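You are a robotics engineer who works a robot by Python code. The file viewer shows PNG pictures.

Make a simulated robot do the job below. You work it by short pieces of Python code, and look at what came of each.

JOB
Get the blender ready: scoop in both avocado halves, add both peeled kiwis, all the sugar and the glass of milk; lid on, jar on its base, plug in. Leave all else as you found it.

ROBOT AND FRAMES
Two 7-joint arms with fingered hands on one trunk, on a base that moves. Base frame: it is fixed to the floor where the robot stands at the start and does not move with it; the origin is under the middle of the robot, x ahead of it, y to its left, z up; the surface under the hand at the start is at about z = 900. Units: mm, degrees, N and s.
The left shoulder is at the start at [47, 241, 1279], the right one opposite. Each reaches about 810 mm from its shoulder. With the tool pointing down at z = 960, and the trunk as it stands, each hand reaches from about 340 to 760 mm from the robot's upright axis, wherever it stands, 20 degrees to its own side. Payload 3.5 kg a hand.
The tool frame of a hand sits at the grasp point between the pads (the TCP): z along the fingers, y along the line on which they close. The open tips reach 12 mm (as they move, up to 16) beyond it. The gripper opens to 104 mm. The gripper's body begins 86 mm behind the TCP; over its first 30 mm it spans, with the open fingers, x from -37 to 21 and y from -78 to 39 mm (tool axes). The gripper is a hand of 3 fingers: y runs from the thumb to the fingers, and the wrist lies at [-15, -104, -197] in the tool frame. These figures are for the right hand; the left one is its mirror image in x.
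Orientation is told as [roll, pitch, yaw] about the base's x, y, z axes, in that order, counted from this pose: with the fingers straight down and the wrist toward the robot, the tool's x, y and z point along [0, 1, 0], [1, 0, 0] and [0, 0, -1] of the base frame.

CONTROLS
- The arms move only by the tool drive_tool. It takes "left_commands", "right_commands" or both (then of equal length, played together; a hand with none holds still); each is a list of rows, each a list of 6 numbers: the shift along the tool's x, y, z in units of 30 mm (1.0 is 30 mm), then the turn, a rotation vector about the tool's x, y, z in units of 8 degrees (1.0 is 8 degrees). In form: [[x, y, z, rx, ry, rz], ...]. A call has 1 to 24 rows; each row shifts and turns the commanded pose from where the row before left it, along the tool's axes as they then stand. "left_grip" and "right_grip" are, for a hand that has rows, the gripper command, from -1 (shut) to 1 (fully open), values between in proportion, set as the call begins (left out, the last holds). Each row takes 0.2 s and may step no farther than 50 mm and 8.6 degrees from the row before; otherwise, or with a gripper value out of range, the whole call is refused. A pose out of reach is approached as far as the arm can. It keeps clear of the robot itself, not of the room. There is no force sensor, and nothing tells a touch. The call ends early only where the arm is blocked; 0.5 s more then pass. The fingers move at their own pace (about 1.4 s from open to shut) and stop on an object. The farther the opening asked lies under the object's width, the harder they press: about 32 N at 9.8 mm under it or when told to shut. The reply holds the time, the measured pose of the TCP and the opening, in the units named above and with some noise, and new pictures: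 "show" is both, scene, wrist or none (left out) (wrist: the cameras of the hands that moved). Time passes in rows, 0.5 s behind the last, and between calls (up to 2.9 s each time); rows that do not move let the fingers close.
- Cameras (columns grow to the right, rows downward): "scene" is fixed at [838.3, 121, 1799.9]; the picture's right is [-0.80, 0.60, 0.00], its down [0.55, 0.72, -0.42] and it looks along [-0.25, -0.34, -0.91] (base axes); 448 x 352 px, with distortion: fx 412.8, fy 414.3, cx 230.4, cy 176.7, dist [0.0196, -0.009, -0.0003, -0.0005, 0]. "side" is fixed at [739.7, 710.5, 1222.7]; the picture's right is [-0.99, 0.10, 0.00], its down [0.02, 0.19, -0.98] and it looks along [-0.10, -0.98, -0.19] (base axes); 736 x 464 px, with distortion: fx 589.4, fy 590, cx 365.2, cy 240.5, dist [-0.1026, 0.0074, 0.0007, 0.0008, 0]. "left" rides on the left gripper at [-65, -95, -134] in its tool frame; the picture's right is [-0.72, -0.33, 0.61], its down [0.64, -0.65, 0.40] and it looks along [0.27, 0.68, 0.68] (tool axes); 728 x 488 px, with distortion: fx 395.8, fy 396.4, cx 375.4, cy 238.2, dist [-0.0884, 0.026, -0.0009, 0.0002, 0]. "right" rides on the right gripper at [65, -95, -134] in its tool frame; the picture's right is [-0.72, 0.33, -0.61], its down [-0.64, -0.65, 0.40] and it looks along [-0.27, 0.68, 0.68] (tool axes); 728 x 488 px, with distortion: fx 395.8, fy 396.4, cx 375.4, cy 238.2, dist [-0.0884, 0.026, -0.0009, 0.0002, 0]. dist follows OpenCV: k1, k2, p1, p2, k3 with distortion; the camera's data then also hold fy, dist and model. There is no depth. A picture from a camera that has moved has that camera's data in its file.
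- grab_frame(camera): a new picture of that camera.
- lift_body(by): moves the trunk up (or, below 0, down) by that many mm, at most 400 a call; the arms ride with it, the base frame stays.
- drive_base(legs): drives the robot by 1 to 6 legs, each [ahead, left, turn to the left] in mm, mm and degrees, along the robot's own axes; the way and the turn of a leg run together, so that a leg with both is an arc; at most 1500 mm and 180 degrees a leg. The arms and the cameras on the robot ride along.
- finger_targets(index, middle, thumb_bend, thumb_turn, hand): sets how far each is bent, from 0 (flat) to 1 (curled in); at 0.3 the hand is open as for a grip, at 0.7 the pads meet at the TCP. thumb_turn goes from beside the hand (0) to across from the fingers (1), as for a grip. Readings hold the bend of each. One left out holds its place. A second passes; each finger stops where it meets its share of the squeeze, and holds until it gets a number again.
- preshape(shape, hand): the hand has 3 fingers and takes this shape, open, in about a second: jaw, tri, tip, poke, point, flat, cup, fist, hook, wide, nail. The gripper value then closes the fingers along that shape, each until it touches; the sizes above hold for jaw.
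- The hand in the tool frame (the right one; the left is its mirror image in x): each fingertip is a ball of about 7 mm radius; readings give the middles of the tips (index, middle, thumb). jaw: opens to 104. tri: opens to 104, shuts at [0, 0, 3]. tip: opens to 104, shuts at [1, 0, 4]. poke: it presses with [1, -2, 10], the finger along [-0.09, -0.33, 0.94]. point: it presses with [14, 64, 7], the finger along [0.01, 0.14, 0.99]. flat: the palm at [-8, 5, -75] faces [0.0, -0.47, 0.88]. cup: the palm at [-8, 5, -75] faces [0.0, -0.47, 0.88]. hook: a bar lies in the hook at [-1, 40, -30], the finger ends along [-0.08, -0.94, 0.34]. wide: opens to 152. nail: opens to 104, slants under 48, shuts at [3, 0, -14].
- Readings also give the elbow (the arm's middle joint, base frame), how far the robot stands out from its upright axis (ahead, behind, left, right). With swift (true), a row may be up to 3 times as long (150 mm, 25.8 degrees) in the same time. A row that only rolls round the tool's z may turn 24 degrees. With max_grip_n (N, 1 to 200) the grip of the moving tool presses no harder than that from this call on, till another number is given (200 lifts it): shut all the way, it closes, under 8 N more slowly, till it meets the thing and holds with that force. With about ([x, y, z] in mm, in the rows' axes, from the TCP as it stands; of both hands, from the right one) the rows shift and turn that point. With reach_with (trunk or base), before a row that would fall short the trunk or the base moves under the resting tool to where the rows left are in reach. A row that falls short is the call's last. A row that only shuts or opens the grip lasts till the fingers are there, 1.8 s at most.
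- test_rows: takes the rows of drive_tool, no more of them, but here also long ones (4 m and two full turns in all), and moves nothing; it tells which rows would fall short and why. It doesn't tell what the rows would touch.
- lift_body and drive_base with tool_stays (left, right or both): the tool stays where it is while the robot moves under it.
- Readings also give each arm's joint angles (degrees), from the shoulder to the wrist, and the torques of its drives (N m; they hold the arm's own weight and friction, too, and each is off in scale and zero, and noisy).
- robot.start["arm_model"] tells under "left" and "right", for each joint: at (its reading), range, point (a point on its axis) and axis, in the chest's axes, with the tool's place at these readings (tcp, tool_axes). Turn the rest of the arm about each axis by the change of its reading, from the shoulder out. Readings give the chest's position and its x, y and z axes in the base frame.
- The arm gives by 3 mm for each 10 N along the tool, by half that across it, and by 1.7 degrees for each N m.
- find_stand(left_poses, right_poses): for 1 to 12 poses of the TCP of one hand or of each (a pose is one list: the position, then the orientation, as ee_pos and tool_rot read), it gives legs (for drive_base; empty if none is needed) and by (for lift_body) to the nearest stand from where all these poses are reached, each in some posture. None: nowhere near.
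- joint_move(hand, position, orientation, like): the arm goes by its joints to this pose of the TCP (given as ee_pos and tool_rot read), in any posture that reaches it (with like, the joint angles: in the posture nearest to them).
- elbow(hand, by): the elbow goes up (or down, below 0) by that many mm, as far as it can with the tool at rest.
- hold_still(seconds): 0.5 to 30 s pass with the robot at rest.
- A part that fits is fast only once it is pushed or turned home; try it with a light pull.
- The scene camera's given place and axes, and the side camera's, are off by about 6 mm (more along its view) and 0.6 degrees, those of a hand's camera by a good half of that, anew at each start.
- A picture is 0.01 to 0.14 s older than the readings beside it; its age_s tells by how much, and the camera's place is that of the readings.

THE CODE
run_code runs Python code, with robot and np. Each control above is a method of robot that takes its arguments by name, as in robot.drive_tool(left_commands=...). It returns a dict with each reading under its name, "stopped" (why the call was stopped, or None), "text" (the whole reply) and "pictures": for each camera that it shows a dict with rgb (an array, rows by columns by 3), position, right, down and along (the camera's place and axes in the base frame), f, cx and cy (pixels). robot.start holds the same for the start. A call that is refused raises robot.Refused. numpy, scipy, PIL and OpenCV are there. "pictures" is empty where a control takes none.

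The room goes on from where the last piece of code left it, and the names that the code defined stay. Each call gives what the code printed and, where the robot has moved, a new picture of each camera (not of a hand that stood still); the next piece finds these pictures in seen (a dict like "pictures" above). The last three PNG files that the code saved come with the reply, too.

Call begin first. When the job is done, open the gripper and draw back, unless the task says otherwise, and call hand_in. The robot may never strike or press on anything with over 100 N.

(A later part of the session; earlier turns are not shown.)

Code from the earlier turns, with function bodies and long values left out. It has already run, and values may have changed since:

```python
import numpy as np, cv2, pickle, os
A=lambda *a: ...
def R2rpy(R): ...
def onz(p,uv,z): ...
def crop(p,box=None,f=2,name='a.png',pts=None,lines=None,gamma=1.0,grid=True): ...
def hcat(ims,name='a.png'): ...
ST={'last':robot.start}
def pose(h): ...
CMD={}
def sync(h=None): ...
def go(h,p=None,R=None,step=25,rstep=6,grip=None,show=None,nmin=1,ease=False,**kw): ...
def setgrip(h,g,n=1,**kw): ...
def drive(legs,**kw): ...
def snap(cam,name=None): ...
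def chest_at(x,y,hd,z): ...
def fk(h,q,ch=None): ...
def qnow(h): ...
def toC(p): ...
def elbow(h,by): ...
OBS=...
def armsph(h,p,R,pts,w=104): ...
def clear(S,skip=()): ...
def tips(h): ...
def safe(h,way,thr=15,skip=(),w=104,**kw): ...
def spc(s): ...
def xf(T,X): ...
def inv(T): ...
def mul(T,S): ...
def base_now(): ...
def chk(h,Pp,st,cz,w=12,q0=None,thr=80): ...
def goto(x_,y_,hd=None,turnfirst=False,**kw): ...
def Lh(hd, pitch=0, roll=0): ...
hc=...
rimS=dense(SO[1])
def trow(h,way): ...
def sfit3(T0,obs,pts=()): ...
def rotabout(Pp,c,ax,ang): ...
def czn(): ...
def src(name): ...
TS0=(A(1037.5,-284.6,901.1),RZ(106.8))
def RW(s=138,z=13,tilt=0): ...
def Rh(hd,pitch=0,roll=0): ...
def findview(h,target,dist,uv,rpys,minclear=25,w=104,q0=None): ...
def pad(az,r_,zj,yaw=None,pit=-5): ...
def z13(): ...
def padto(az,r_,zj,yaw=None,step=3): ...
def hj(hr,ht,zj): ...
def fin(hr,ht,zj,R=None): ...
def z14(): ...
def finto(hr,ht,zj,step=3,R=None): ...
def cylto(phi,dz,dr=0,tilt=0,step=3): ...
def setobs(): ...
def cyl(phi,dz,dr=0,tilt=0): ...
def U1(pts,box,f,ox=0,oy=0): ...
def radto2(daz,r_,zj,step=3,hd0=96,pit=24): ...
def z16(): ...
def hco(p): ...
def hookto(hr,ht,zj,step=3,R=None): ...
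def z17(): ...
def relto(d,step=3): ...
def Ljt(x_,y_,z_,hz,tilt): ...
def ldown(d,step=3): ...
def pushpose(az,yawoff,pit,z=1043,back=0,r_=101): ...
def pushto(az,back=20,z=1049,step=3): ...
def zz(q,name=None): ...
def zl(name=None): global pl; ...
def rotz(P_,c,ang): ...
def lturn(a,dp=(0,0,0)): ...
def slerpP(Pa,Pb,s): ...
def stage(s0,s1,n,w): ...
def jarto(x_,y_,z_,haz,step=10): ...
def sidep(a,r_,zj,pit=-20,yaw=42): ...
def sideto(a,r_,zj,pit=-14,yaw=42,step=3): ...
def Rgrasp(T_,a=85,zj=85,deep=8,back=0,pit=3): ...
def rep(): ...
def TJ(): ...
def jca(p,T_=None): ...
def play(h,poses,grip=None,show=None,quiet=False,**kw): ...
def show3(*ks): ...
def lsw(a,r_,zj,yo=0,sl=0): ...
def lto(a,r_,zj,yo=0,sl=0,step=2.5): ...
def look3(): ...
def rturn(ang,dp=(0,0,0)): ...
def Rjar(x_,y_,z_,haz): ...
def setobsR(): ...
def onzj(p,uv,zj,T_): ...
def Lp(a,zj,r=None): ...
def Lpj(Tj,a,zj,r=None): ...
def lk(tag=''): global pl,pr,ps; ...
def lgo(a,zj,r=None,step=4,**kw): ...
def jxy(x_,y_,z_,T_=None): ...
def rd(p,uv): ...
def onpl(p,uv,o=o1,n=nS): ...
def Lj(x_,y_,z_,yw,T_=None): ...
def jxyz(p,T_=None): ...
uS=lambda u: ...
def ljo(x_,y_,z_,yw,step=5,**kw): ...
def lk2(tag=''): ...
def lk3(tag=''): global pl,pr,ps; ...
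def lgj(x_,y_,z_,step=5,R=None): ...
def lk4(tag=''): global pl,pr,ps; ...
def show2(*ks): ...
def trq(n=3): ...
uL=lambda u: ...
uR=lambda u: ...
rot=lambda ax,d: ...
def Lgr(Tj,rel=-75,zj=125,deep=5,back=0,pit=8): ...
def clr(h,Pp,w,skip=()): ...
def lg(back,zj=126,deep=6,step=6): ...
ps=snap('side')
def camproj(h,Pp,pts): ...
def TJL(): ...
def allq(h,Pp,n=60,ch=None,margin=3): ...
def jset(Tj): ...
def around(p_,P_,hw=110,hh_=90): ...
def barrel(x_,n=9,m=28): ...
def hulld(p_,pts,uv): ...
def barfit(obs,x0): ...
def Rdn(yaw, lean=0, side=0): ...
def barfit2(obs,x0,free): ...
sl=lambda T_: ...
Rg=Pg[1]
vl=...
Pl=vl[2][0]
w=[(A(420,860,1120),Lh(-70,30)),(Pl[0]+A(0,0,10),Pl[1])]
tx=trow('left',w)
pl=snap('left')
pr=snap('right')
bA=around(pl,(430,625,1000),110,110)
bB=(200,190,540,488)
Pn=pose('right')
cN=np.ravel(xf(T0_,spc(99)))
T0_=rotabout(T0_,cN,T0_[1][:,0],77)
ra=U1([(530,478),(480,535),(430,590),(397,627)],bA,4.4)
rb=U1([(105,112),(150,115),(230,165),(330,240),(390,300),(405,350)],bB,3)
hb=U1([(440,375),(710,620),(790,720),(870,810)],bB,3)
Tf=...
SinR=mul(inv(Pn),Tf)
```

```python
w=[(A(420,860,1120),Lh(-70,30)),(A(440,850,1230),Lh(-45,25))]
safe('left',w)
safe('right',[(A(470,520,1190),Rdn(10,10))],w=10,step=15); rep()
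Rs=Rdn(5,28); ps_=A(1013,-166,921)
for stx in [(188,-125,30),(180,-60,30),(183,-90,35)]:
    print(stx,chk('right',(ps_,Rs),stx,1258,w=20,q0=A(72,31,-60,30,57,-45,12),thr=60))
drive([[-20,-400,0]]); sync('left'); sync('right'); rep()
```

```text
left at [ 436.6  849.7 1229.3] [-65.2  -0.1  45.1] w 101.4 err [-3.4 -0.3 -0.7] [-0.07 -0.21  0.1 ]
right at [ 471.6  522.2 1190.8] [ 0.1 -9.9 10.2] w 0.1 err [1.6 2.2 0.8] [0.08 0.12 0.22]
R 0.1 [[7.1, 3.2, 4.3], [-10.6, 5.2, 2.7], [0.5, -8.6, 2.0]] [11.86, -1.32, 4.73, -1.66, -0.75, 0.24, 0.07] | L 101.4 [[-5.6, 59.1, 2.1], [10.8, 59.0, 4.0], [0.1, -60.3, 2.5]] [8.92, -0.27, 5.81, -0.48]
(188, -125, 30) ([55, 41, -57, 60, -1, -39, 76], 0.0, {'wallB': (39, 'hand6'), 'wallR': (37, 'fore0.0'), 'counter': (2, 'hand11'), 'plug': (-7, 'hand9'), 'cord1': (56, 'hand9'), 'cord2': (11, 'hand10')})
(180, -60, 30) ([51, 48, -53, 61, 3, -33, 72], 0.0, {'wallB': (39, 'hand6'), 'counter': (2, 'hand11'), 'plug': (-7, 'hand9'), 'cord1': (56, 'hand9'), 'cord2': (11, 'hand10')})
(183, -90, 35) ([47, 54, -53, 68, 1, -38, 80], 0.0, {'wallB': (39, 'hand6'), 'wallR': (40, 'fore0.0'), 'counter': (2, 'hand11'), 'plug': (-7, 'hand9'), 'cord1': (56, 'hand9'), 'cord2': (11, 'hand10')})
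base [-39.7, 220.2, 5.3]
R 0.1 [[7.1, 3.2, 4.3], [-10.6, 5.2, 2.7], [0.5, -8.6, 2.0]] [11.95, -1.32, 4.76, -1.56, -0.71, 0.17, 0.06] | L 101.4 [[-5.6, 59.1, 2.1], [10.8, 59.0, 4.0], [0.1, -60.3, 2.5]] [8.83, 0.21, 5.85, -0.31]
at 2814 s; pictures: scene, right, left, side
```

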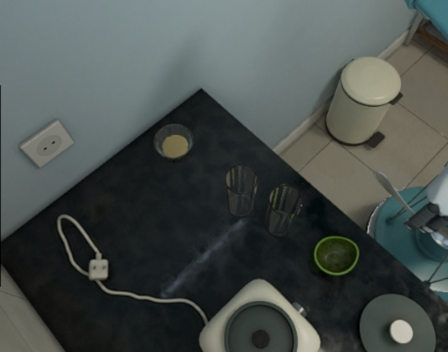

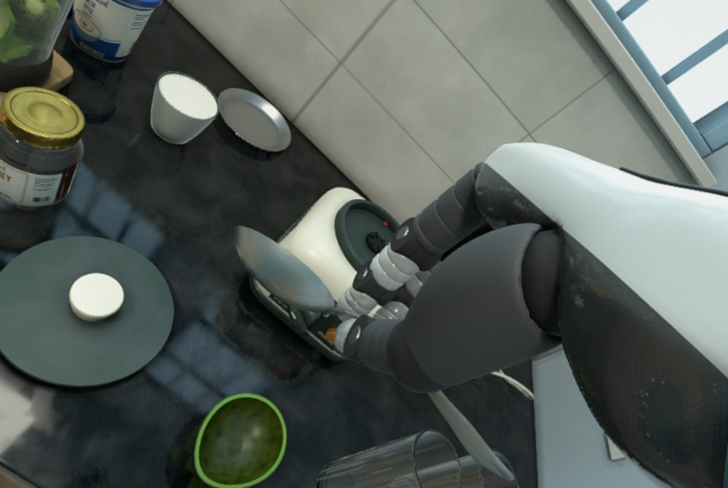

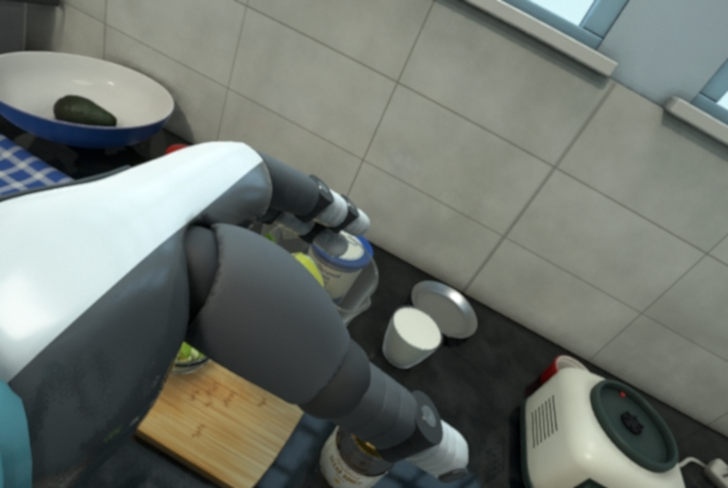

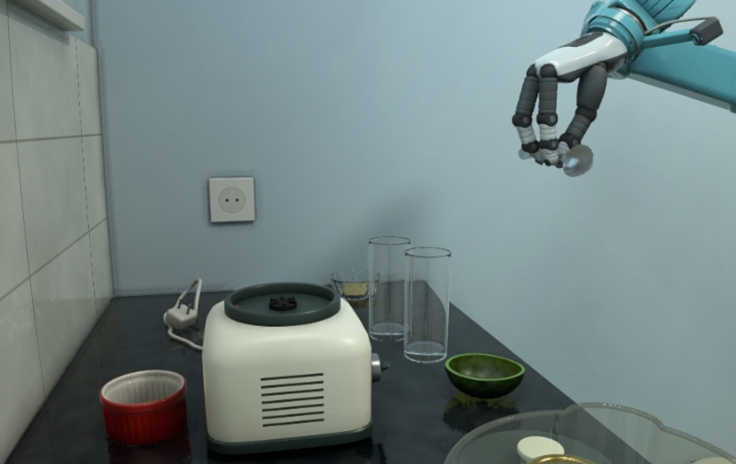

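```python
print(ST['last']['right_elbow'],ST['last']['left_elbow'])
goto(180,-60,30,turnfirst=True); sync('left'); sync('right'); rep()
st_=base_now(); cz_=czn(); print(st_,cz_,toC(A(st_[0],st_[1],0)),pose('right')[0],pose('left')[0])
w=[(A(850,-100,1160),Rdn(15,20)),(A(990,-160,1040),Rs)]
print(trow('right',w+[(ps_,Rs)]))
safe('right',w,w=10,step=15,rstep=4); rep()
pr=snap('right'); ps=snap('side'); pc=snap('scene')
crop(ps,(60,150,330,420),3.5,'a.png',gamma=0.8)
```

```text
[265.6, -182.4, 1350.6] [100.0, 742.4, 1261.1]
base [172.6, -62.9, 29.0]
R 0.0 [[7.1, 3.2, 4.3], [-10.6, 5.2, 2.7], [0.5, -8.6, 2.0]] [12.05, -1.04, 5.16, -1.76, -0.64, 0.13, 0.11] | L 101.4 [[-5.6, 59.1, 2.1], [10.8, 59.0, 4.0], [0.1, -60.3, 2.5]] [8.56, 0.16, 6.0, -0.45]
[172.6 -62.9  29. ] 1259.0 [163.87 -83.04   0.  ] [ 694.2   69.9 1189.4] [ 529.4  351.9 1229.5]
every row is in reach
right fingertips at the last pose, as now bent (base frame): [[1017.0, -161.0, 919.0], [1020.0, -178.0, 921.0], [1006.0, -168.0, 915.0]]
Traceback (most recent call last):
  File "code749", line 6, in <module>
    safe('right',w,w=10,step=15,rstep=4); rep()
    ~~~~^^^^^^^^^^^^^^^^^^^^^^^^^^^^^^^^
  File "code44", line 10, in safe
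    if bad or worst>3: raise RuntimeError('unsafe %s ikerr %.1f q %s'%(bad,worst,np.round(q)))
                       ^^^^^^^^^^^^^^^^^^^^^^^^^^^^^^^^^^^^^^^^^^^^^^^^^^^^^^^^^^^^^^^^^^^^^^^
RuntimeError: unsafe {'wallR': (-10, 'fore0.0')} ikerr 0.0 q [  94.   59. -106.   79.   21.  -42.   88.]
at 2818 s; pictures: scene, right, left, side
```

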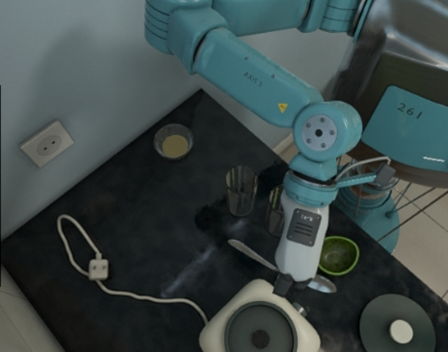

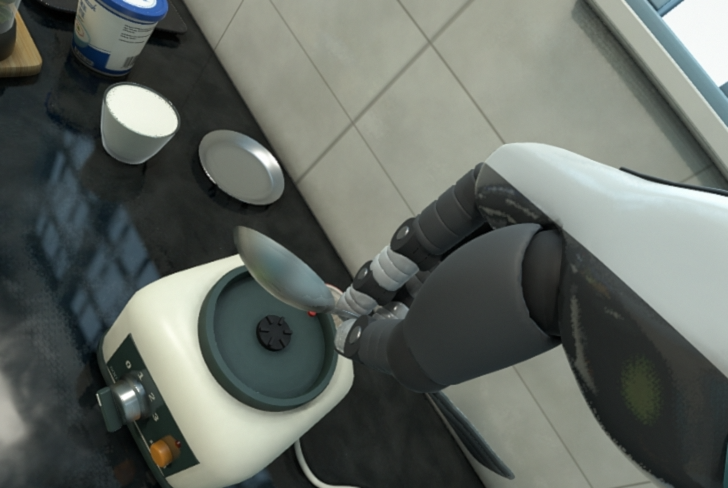

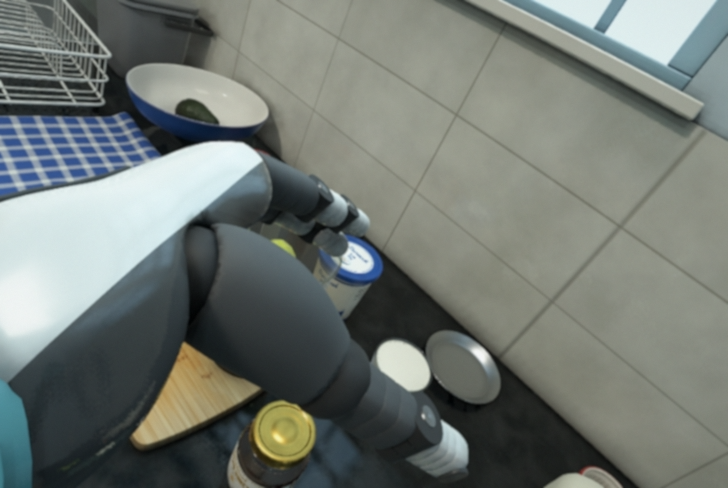

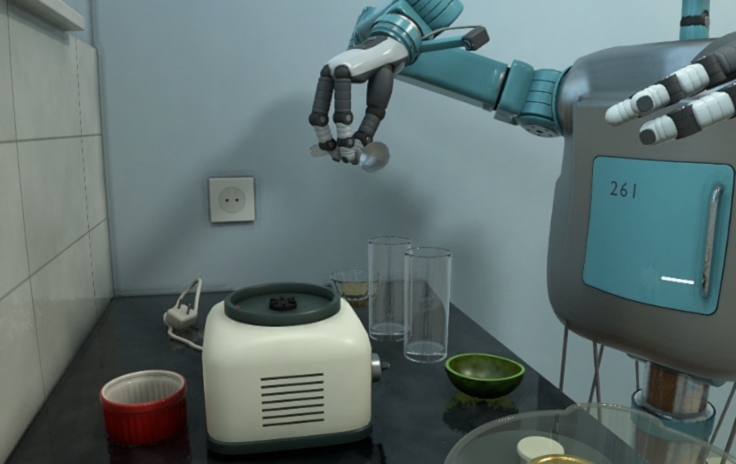

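```python
print(ST['last']['right_elbow'],toC(A(ST['last']['right_elbow'])),qnow('right').round())
o=allq('right',CMD['right'],60)
for r_ in o[::3]: print(r_.round().astype(int),toC(r_[7:10]).round())
print(src('armsph'))
```

```text
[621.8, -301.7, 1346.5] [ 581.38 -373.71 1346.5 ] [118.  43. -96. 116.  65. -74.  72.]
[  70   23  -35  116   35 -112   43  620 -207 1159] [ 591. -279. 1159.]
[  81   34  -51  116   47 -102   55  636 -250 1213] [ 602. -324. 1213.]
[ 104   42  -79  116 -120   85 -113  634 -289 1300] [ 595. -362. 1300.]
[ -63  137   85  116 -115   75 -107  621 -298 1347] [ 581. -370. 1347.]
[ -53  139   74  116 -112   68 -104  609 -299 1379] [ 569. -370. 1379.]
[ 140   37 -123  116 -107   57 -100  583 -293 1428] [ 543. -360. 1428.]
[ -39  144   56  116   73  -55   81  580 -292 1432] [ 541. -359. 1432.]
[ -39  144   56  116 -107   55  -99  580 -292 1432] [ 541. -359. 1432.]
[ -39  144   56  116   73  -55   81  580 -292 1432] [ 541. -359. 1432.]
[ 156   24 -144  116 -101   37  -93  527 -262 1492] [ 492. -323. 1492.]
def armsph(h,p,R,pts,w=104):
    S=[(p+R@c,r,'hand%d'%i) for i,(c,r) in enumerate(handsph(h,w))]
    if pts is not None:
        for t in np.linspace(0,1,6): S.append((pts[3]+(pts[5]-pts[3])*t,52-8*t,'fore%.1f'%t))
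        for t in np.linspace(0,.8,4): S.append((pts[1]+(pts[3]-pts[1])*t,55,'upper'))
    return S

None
at 2818 s; pictures: none, as the robot has not moved
```

```python
elbow('right',-170); print(ST['last']['right_elbow'],qnow('right').round()); rep()
w=[(A(850,-70,1150),Rdn(20,20))]
safe('right',w,w=10,step=15,rstep=4,thr=30); print(toC(A(ST['last']['right_elbow'])),qnow('right').round())
w=[(A(990,-160,1040),Rs)]
safe('right',w,w=10,step=15,rstep=4,thr=30); print(toC(A(ST['last']['right_elbow'])),qnow('right').round()); rep()
pr=snap('right'); ps=snap('side'); pc=snap('scene')
crop(ps,(60,150,330,420),3.5,'a.png',gamma=0.8)
```

```text
[630.2, -229.2, 1182.0] [  74.   28.  -41.  116.   41. -107.   48.]
R 0.0 [[5.6, 2.8, 4.3], [-10.6, 5.2, 2.7], [0.5, -8.6, 2.0]] [13.25, 0.7, 3.54, 1.36, -0.6, 0.44, 0.12] | L 101.4 [[-5.6, 59.1, 2.1], [10.8, 59.0, 4.0], [0.1, -60.3, 2.5]] [8.5, -0.05, 5.78, -0.42]
right at [ 849.   -71.5 1151.1] [  0.2 -19.8  19.6] w 0.0 err [-1.  -1.5  1.1] [ 0.11  0.25 -0.33]
[ 553.41 -433.8  1160.6 ] [ 60.  53. -34. 110.  35. -81.  44.]
Traceback (most recent call last):
  File "code751", line 5, in <module>
    safe('right',w,w=10,step=15,rstep=4,thr=30); print(toC(A(ST['last']['right_elbow'])),qnow('right').round()); rep()
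    ~~~~^^^^^^^^^^^^^^^^^^^^^^^^^^^^^^^^^^^^^^^
  File "code44", line 10, in safe
    if bad or worst>3: raise RuntimeError('unsafe %s ikerr %.1f q %s'%(bad,worst,np.round(q)))
                       ^^^^^^^^^^^^^^^^^^^^^^^^^^^^^^^^^^^^^^^^^^^^^^^^^^^^^^^^^^^^^^^^^^^^^^^
RuntimeError: unsafe {'wallR': (29, 'fore0.0')} ikerr 0.0 q [ 50.  49. -34.  80.  14. -51.  50.]
at 2824 s; pictures: scene, right, side
```

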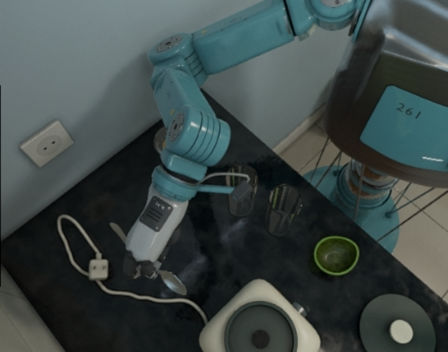

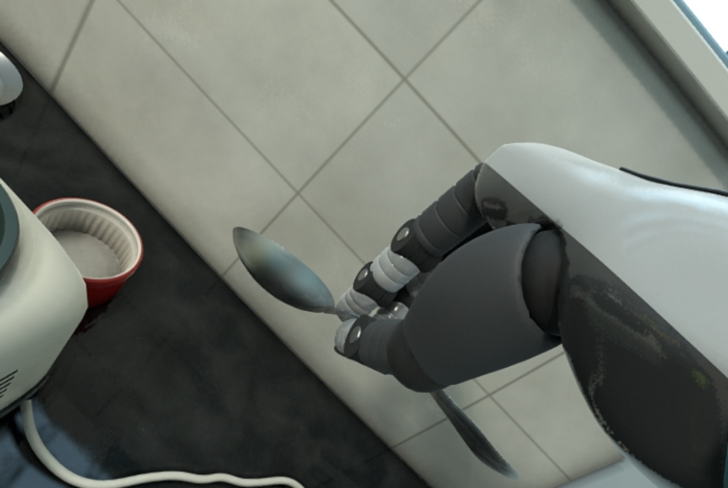

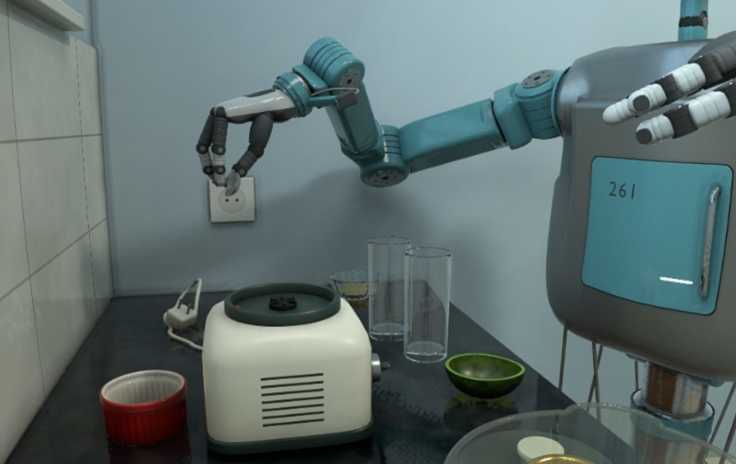

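```python
elbow('right',-60); print(toC(A(ST['last']['right_elbow'])),qnow('right').round())
for Pp in [(A(930,-100,1090),Rdn(15,24)),(A(995,-160,1020),Rs)]:
    safe('right',[Pp],w=10,step=15,rstep=4,thr=25); print(toC(A(ST['last']['right_elbow'])),qnow('right').round())
rep()
pr=snap('right'); ps=snap('side'); pc=snap('scene')
crop(ps,(60,150,330,420),3.5,'a.png',gamma=0.8)
```

```text
[ 549.11 -374.87 1102.1 ] [ 50.  36. -13. 110.  24. -90.  28.]
right at [ 931.  -102.2 1090.5] [ -0.2 -23.9  15.1] w 0.0 err [ 1.  -2.2  0.5] [-0.2   0.05  0.02]
[ 536.19 -379.26 1085.4 ] [ 45.  37. -12.  94.  18. -70.  25.]
right at [ 995.2 -161.6 1021.2] [  0.  -28.3   5.1] w 0.0 err [ 0.2 -1.6  1.2] [ 0.03 -0.3   0.1 ]
[ 527.34 -374.17 1070.7 ] [ 42.  34.  -9.  76.   7. -51.  30.]
R 0.0 [[5.7, 2.9, 4.7], [-10.6, 5.2, 2.7], [0.4, -8.0, 2.0]] [11.66, 5.68, 2.45, 5.09, -0.36, 0.73, 0.09] | L 101.4 [[-5.6, 59.1, 2.1], [10.8, 59.0, 4.0], [0.1, -60.3, 2.5]] [8.71, -0.08, 5.61, -0.31]
at 2829 s; pictures: scene, right, side, a.png
```

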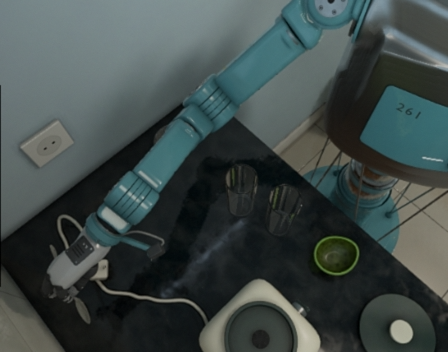

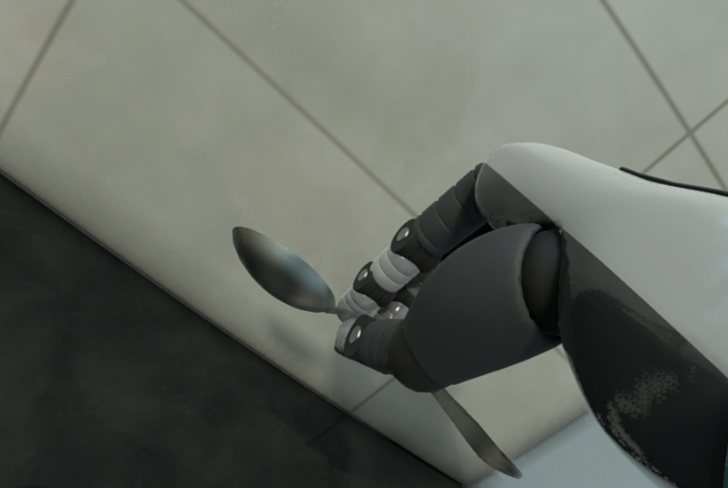

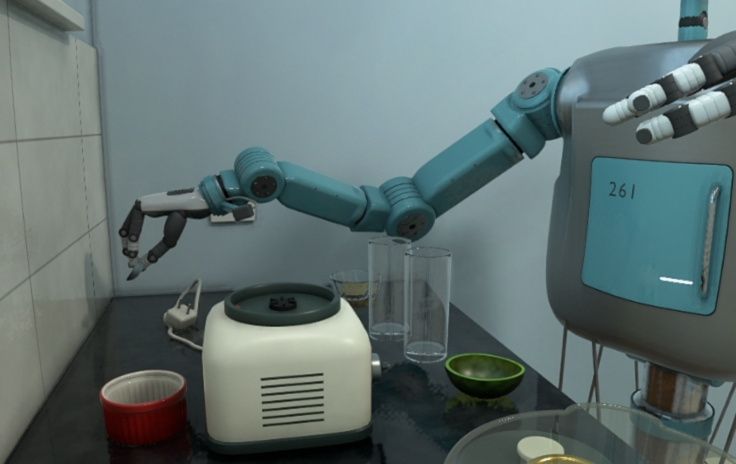

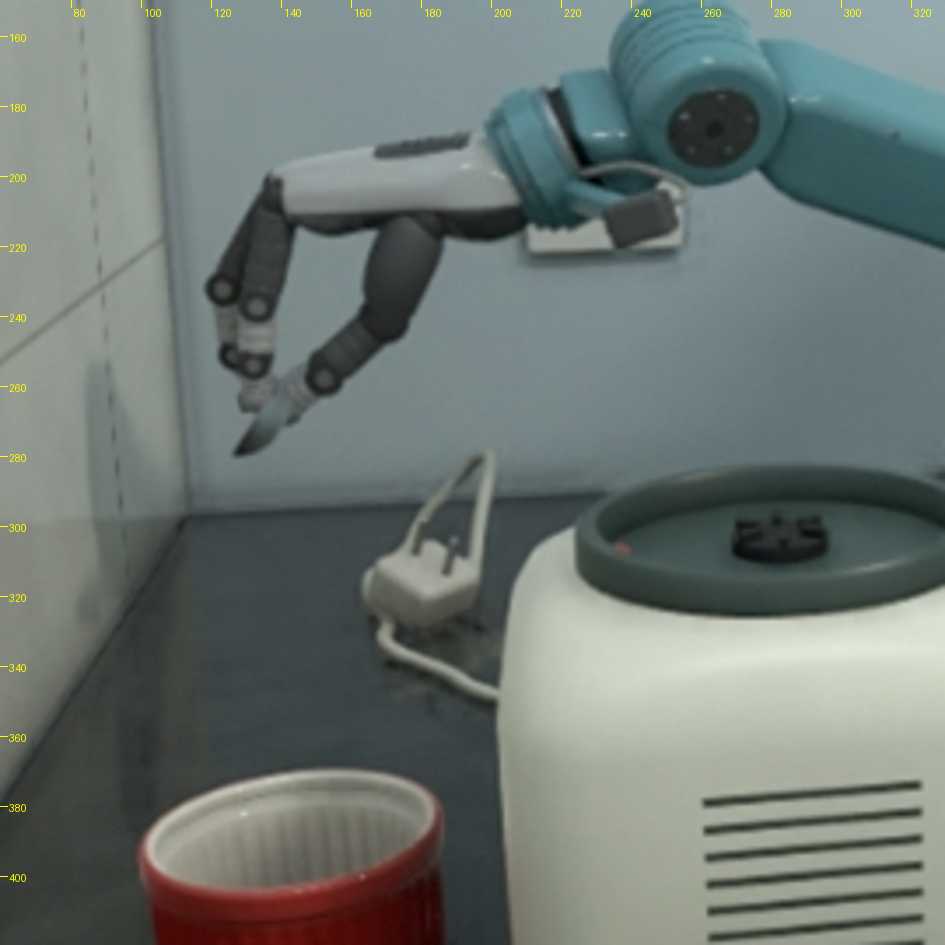

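```python
elbow('right',40); print(toC(A(ST['last']['right_elbow'])))
Ts_=mul((ps_,Rs),SinR); print(xf(Ts_,rimS)[:,2].min(),xf(Ts_,spc(8)),xf(Ts_,A(8,9,1.5)),xf(Ts_,A(8,-9,1.5)))
safe('right',[(ps_+A(0,0,30),Rs)],w=10,step=12,thr=5); t0=ST['last']['right_joint torques']
offR=pose('right')[0]-CMD['right'][0]; print(offR,t0)
go('right',ps_+A(0,0,8),Rs,step=6); print(ST['last']['right_joint torques'])
go('right',ps_+A(0,0,-0.5),Rs,step=4); print(ST['last']['right_joint torques'],tips('right').round(1).tolist(),ST['last']['right_elbow'])
ps=snap('side'); crop(ps,(80,220,260,380),5,'a.png',gamma=0.7)
```

```text
[ 536.13 -414.2  1113.8 ]
904.7925942147269 [[1005.04 -260.11  913.38]] [[ 999.26 -260.34  920.29]] [[1010.33 -259.89  906.1 ]]
right at [1011.8 -169.5  952.5] [  0.  -28.1   4.9] w 0.0 err [-1.2 -3.5  1.5] [ 0.01 -0.1  -0.1 ]
[-1.2 -3.5  1.5] [12.04, 6.66, 3.74, 4.11, -0.33, 0.56, 0.1]
right at [1013.3 -168.8  929.9] [  0.  -28.1   4.9] w 0.0 err [ 0.3 -2.8  0.9] [ 0.01 -0.1  -0.1 ]
[12.51, 6.13, 2.75, 4.29, -0.26, 0.54, 0.1]
right at [1014.1 -167.   921.1] [  0.  -27.9   4.9] w 0.0 err [ 1.1 -1.   0.6] [-0.01  0.1  -0.1 ]
[12.99, 5.77, 3.12, 4.21, -0.34, 0.64, 0.09] [[1018.4, -160.9, 918.3], [1021.0, -175.9, 920.7], [1008.0, -167.1, 915.6]] [576.0, -308.7, 1082.7]
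at 2834 s; pictures: scene, right, side, a.png
```

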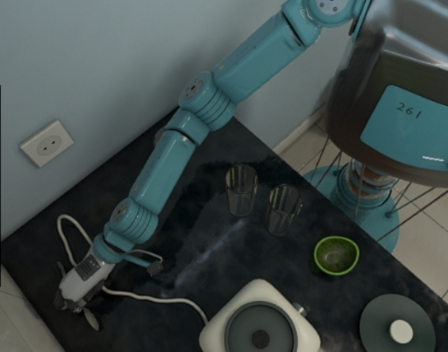

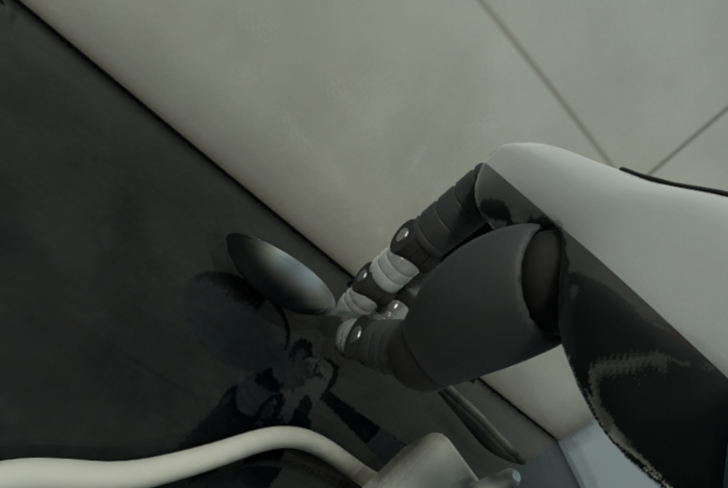

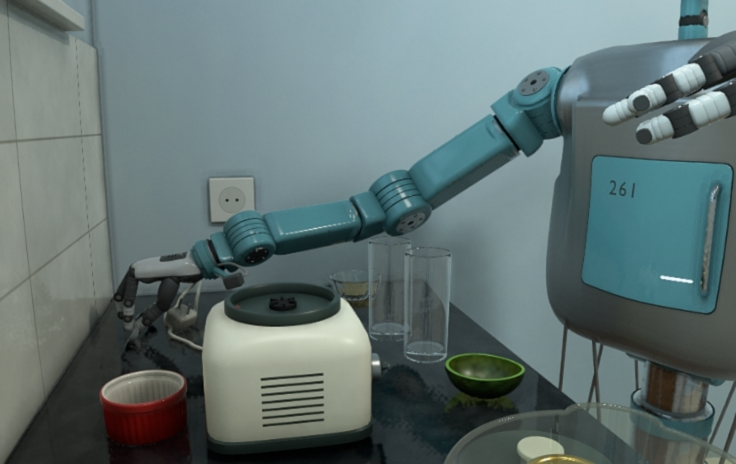

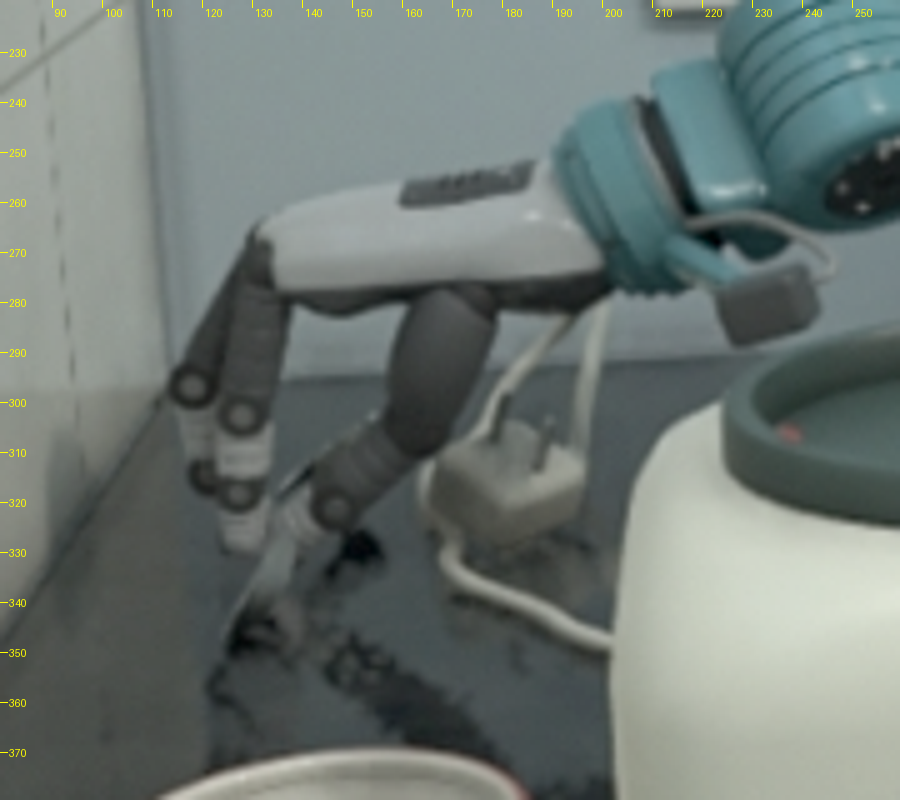

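```python
setgrip('right',20/52-1,n=4); rep(); print(tips('right').round(1).tolist())
pr=snap('right'); ims=[crop(pr,(160,180,560,488),2.2,None,gamma=0.6,grid=False)]
go('right',ps_+A(0,0,4),Rdn(5,22),step=3,rstep=2,grip=30/52-1); rep()
pr=snap('right'); ims.append(crop(pr,(160,180,560,488),2.2,None,gamma=0.6,grid=False))
hcat(ims,'a.png')
```

```text
right at [1012.3 -168.6  921. ] [  0.1 -27.9   4.9] w 21.9 err [-0.7 -2.6  0.5] [ 0.08  0.11 -0.05]
R 21.9 [[6.0, 17.3, 4.2], [-10.8, 16.8, 3.8], [0.1, -18.1, 2.8]] [12.43, 5.84, 2.86, 4.24, -0.26, 0.56, 0.08] | L 101.4 [[-5.6, 59.1, 2.1], [10.8, 59.0, 4.0], [0.1, -60.3, 2.5]] [8.94, -0.12, 5.92, -0.49]
[[1029.0, -161.1, 925.4], [1029.8, -177.9, 925.5], [997.7, -169.7, 910.1]]
right at [1012.2 -168.7  926.5] [  0.  -22.    4.9] w 31.2 err [-0.8 -2.7  1.5] [ 0.  -0.  -0.1]
R 31.2 [[5.9, 22.2, 3.5], [-10.5, 22.2, 3.9], [-1.0, -23.4, 3.0]] [12.89, 6.14, 3.11, 4.22, -0.3, 0.52, 0.0] | L 101.4 [[-5.6, 59.1, 2.1], [10.8, 59.0, 4.0], [0.1, -60.3, 2.5]] [8.88, 0.06, 5.82, -0.47]
at 2837 s; pictures: scene, right, side, a.png
```

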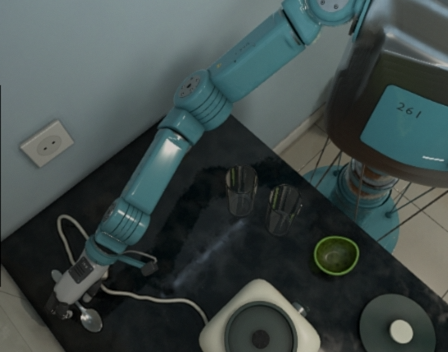

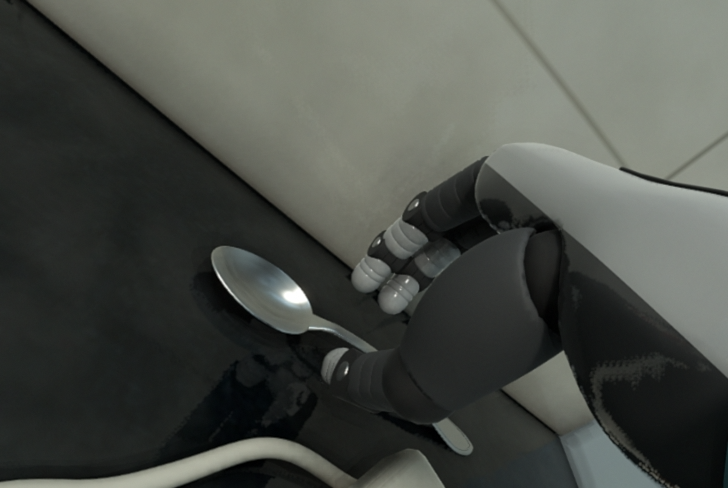

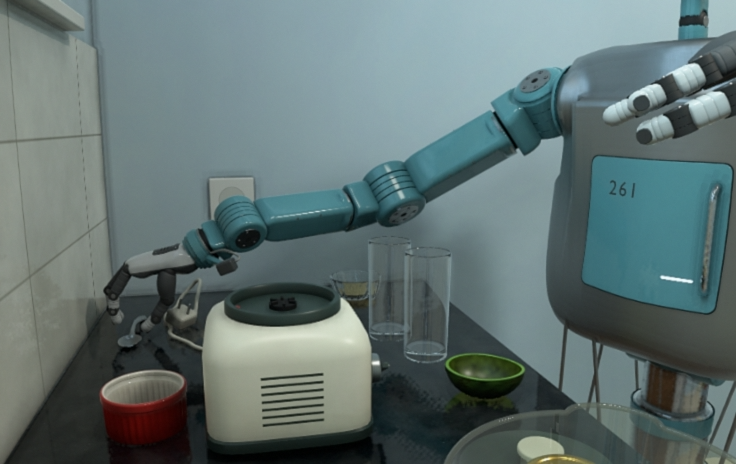

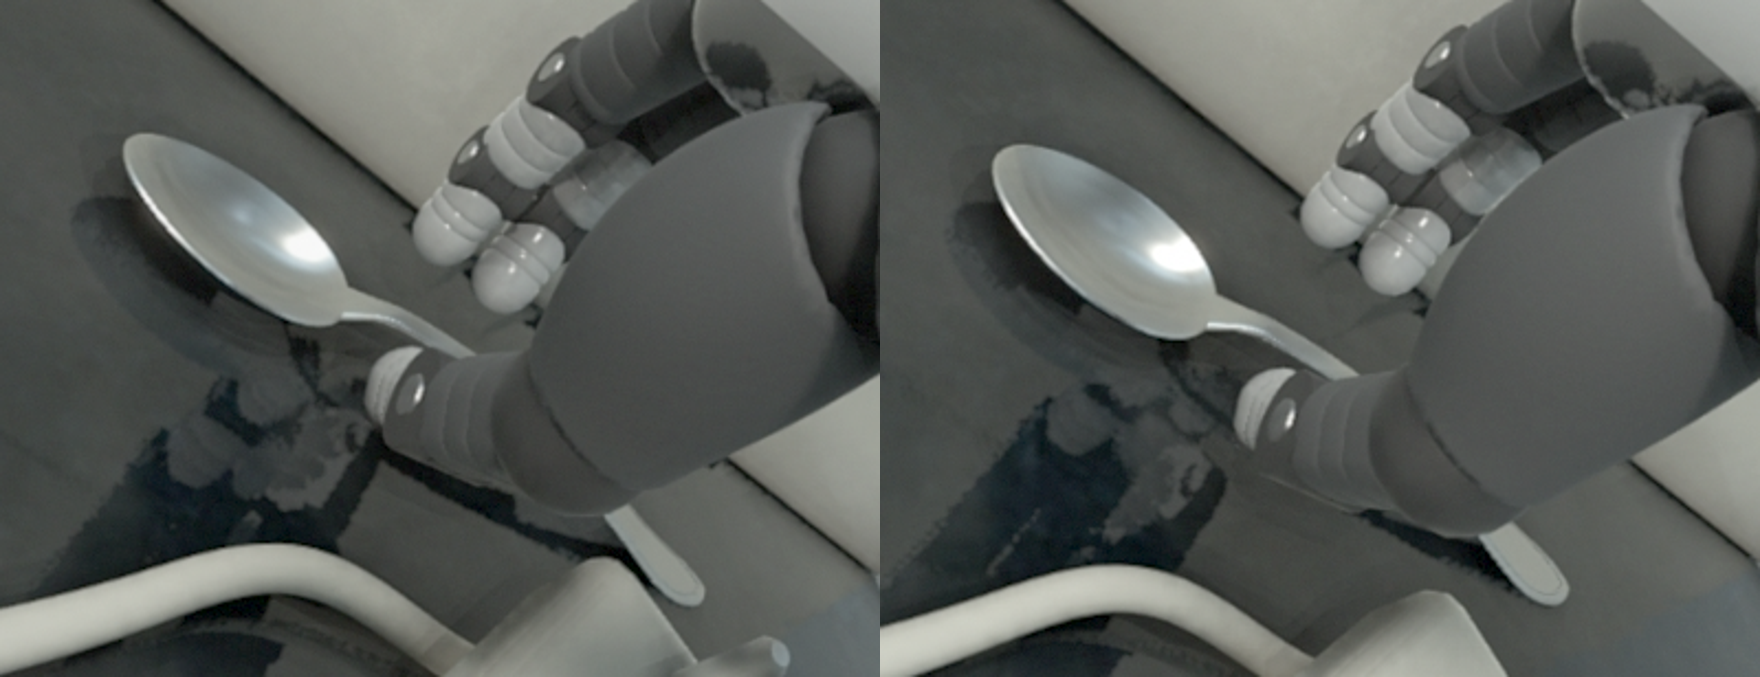

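```python
go('right',ps_+A(-2,0,45),Rdn(5,22),step=8)
safe('right',[(A(930,-185,1030),Rdn(5,15))],w=30,thr=20); PGa=snap('right')
pc=snap('scene'); print(toC(A(ST['last']['right_elbow'])))
vs=findview('right',A(945,-205,925),[220,260],(260,300),[R2rpy(Rdn(yw,ln)) for yw in (-40,-15,30,55) for ln in (-10,10,25)],w=30,minclear=25)
crop(PGa,(100,150,520,488),2.4,'a.png',gamma=0.7,lines=sl(TS0))
```

```text
right at [1011.2 -168.7  966.6] [  0.  -22.    4.9] w 31.2 err [ 0.2 -2.7  0.6] [-0.  -0.  -0.1]
Traceback (most recent call last):
  File "code755", line 2, in <module>
    safe('right',[(A(930,-185,1030),Rdn(5,15))],w=30,thr=20); PGa=snap('right')
    ~~~~^^^^^^^^^^^^^^^^^^^^^^^^^^^^^^^^^^^^^^^^^^^^^^^^^^^^
  File "code44", line 10, in safe
    if bad or worst>3: raise RuntimeError('unsafe %s ikerr %.1f q %s'%(bad,worst,np.round(q)))
                       ^^^^^^^^^^^^^^^^^^^^^^^^^^^^^^^^^^^^^^^^^^^^^^^^^^^^^^^^^^^^^^^^^^^^^^^
RuntimeError: unsafe {'wallR': (14, 'fore0.0'), 'plug': (16, 'hand11')} ikerr 0.0 q [ 46.  56. -30.  90.  29. -65.  45.]
at 2838 s; pictures: scene, right, side
```

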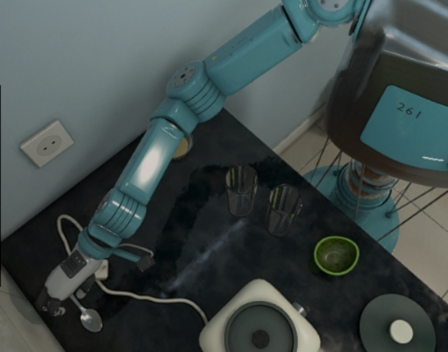

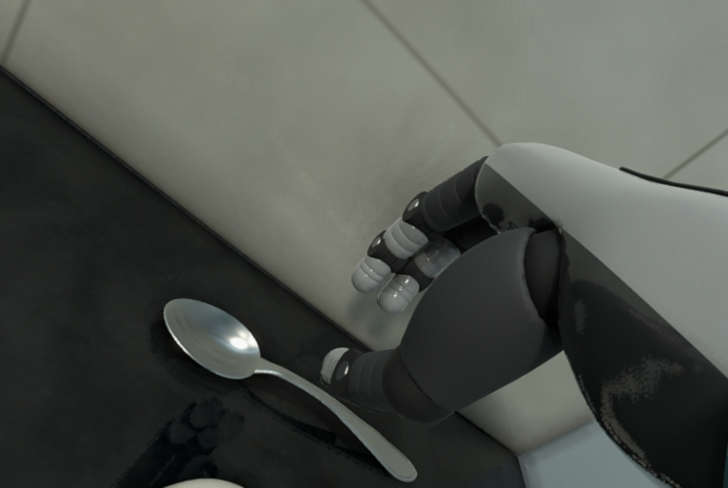

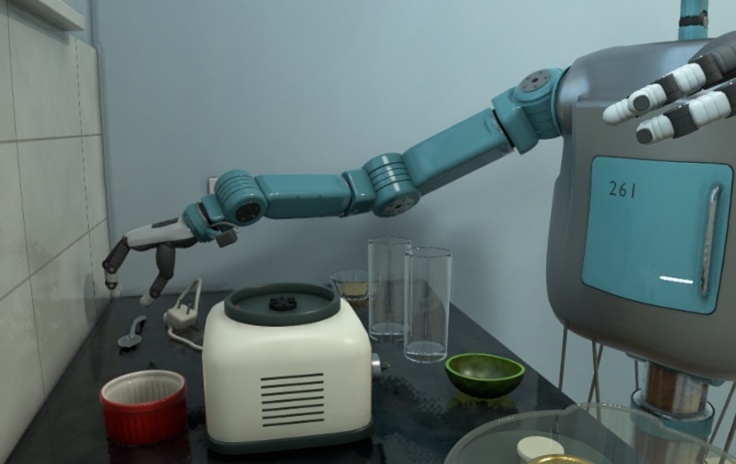

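```python
pr=seen['right']; b_=onz(pr,(212,338),908); t_=onz(pr,(412,478),902); d_=b_-t_
print(b_,t_,np.degrees(np.arctan2(d_[1],d_[0])),'orig',xf(TS0,A(143,0,8)),TS0[0])
OBS['spoon']=(1010,-170,30,918)
safe('right',[(A(985,-150,1060),Rdn(8,24))],w=30,thr=12)
for stx in [(0,-60,0),(-30,-40,-10),(20,0,-10),(-20,-90,7),(40,20,-20)]:
    for hd in (0,-15):
        Pp=(A(655,-357,927),Rh(hd,25)); ch=chest_at(*stx,1258); o=allq('right',Pp,14,ch)
        if len(o)==0: print(stx,hd,'none'); continue
        print(stx,hd); 
        for r_ in o[::max(1,len(o)//3)]: print('    ',r_.round().astype(int).tolist(),{k:v for k,v in clear(armsph('right',*Pp,fk('right',r_[:7],ch)[2],104),('sugar',)).items() if v[0]<50})
```

```text
[1003.64 -126.28  908.  ] [1017.98 -265.81  902.  ] 95.87022605416655 orig [[ 996.17 -147.7   909.1 ]] [1037.5 -284.6  901.1]
right at [ 985.8 -152.7 1061.7] [ -0.1 -23.9   7.9] w 31.4 err [ 0.8 -2.7  1.7] [-0.1   0.09 -0.14]
(0, -60, 0) 0
     [28, 5, -17, 76, -51, -60, 144, 199, -321, 990] {'wallR': (17, 'hand7'), 'counter': (9, 'hand8')}
     [42, 24, -53, 76, -28, -76, 164, 239, -404, 1039] {'wallR': (17, 'hand7'), 'counter': (9, 'hand8')}
     [49, 28, -67, 76, 161, 80, -8, 257, -421, 1065] {'wallR': (17, 'hand7'), 'counter': (9, 'hand8')}
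     [87, 23, -132, 76, -160, 79, 29, 335, -397, 1195] {'wallR': (17, 'hand7'), 'counter': (9, 'hand8')}
(0, -60, 0) -15
     [35, -17, 9, 62, -85, -57, 150, 224, -217, 1019] {'wallR': (21, 'hand8'), 'counter': (9, 'hand8'), 'glass1': (37, 'hand12')}
     [53, 17, -65, 62, 160, 91, -4, 282, -364, 1066] {'wallR': (21, 'hand8'), 'counter': (9, 'hand8'), 'glass1': (37, 'hand12')}
     [79, 16, -118, 62, -156, 90, 23, 335, -362, 1160] {'wallR': (21, 'hand8'), 'counter': (9, 'hand8'), 'glass1': (37, 'hand12')}
(-30, -40, -10) 0
     [43, -11, -6, 48, 111, 44, -33, 194, -264, 1040] {'wallR': (17, 'hand7'), 'counter': (9, 'hand8')}
     [48, 1, -37, 48, 135, 56, -22, 202, -315, 1050] {'wallR': (17, 'hand7'), 'counter': (9, 'hand8')}
     [75, 9, -112, 48, 10, -65, -169, 254, -356, 1143] {'wallR': (17, 'hand7'), 'counter': (9, 'hand8')}
(-30, -40, -10) -15 none
(20, 0, -10) 0
     [30, -8, -2, 70, 121, 42, -49, 191, -230, 999] {'wallR': (17, 'hand7'), 'counter': (9, 'hand8')}
     [47, 21, -57, 70, 154, 67, -17, 219, -365, 1049] {'wallR': (17, 'hand7'), 'counter': (9, 'hand8')}
     [88, 16, -137, 70, -160, 70, 29, 308, -358, 1199] {'wallR': (17, 'hand7'), 'counter': (9, 'hand8')}
(20, 0, -10) -15
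     [38, -9, -10, 56, 111, 61, -28, 225, -227, 1023] {'wallR': (21, 'hand8'), 'counter': (9, 'hand8'), 'glass1': (37, 'hand12')}
     [42, 1, -31, 56, 129, 70, -22, 232, -270, 1030] {'wallR': (21, 'hand8'), 'counter': (9, 'hand8'), 'glass1': (37, 'hand12')}
     [38, -19, 9, 56, -86, -50, 149, 226, -185, 1032] {'wallR': (21, 'hand8'), 'counter': (9, 'hand8'), 'glass1': (37, 'hand12')}
     [38, -20, 10, 56, 92, 50, -31, 227, -183, 1033] {'wallR': (21, 'hand8'), 'counter': (9, 'hand8'), 'glass1': (37, 'hand12')}
(-20, -90, 7) 0
     [26, -5, 3, 78, -63, -53, 136, 192, -282, 985] {'wallR': (17, 'hand7'), 'counter': (9, 'hand8')}
     [29, -19, 22, 78, -75, -38, 129, 192, -218, 1002] {'wallR': (17, 'hand7'), 'counter': (9, 'hand8')}
     [29, -20, 24, 78, -76, -37, 128, 193, -214, 1005] {'wallR': (17, 'hand7'), 'counter': (9, 'hand8')}
     [67, 35, -97, 78, 1, -86, -169, 311, -442, 1129] {'wallR': (-4, 'fore0.0'), 'counter': (9, 'hand8')}
(-20, -90, 7) -15
     [34, -10, 4, 64, 102, 65, -29, 227, -250, 1011] {'wallR': (21, 'hand8'), 'counter': (9, 'hand8'), 'glass1': (37, 'hand12')}
     [36, -19, 20, 64, -92, -56, 150, 225, -214, 1023] {'wallR': (21, 'hand8'), 'counter': (9, 'hand8'), 'glass1': (37, 'hand12')}
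     [44, 16, -46, 64, -33, -90, 169, 273, -361, 1040] {'wallR': (21, 'hand8'), 'counter': (9, 'hand8'), 'glass1': (37, 'hand12')}
     [83, 19, -126, 64, -146, 90, 28, 353, -362, 1176] {'wallR': (21, 'hand8'), 'counter': (9, 'hand8'), 'glass1': (37, 'hand12')}
(40, 20, -20) 0
     [39, 0, -30, 61, -47, -49, 145, 192, -274, 1019] {'wallR': (17, 'hand7'), 'counter': (9, 'hand8')}
     [35, -20, 6, 61, -69, -31, 127, 199, -189, 1022] {'wallR': (17, 'hand7'), 'counter': (9, 'hand8')}
     [42, 4, -39, 61, 139, 53, -30, 195, -294, 1027] {'wallR': (17, 'hand7'), 'counter': (9, 'hand8')}
     [52, 12, -65, 61, -25, -61, 164, 211, -338, 1061] {'wallR': (17, 'hand7'), 'counter': (9, 'hand8')}
(40, 20, -20) -15
     [43, -20, -3, 45, 98, 51, -25, 229, -196, 1049] {'wallR': (21, 'hand8'), 'counter': (9, 'hand8'), 'glass1': (37, 'hand12')}
     [74, 1, -111, 45, 13, -75, -169, 277, -298, 1136] {'wallR': (21, 'hand8'), 'counter': (9, 'hand8'), 'glass1': (37, 'hand12')}
     [74, 1, -111, 45, 13, -75, -169, 277, -298, 1136] {'wallR': (21, 'hand8'), 'counter': (9, 'hand8'), 'glass1': (37, 'hand12')}
     [74, 1, -111, 45, 13, -75, -169, 277, -298, 1136] {'wallR': (21, 'hand8'), 'counter': (9, 'hand8'), 'glass1': (37, 'hand12')}
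     [84, -7, -144, 45, 42, -68, -156, 298, -272, 1176] {'wallR': (21, 'hand8'), 'counter': (9, 'hand8'), 'glass1': (37, 'hand12')}
at 2839 s; pictures: scene, right, side
```

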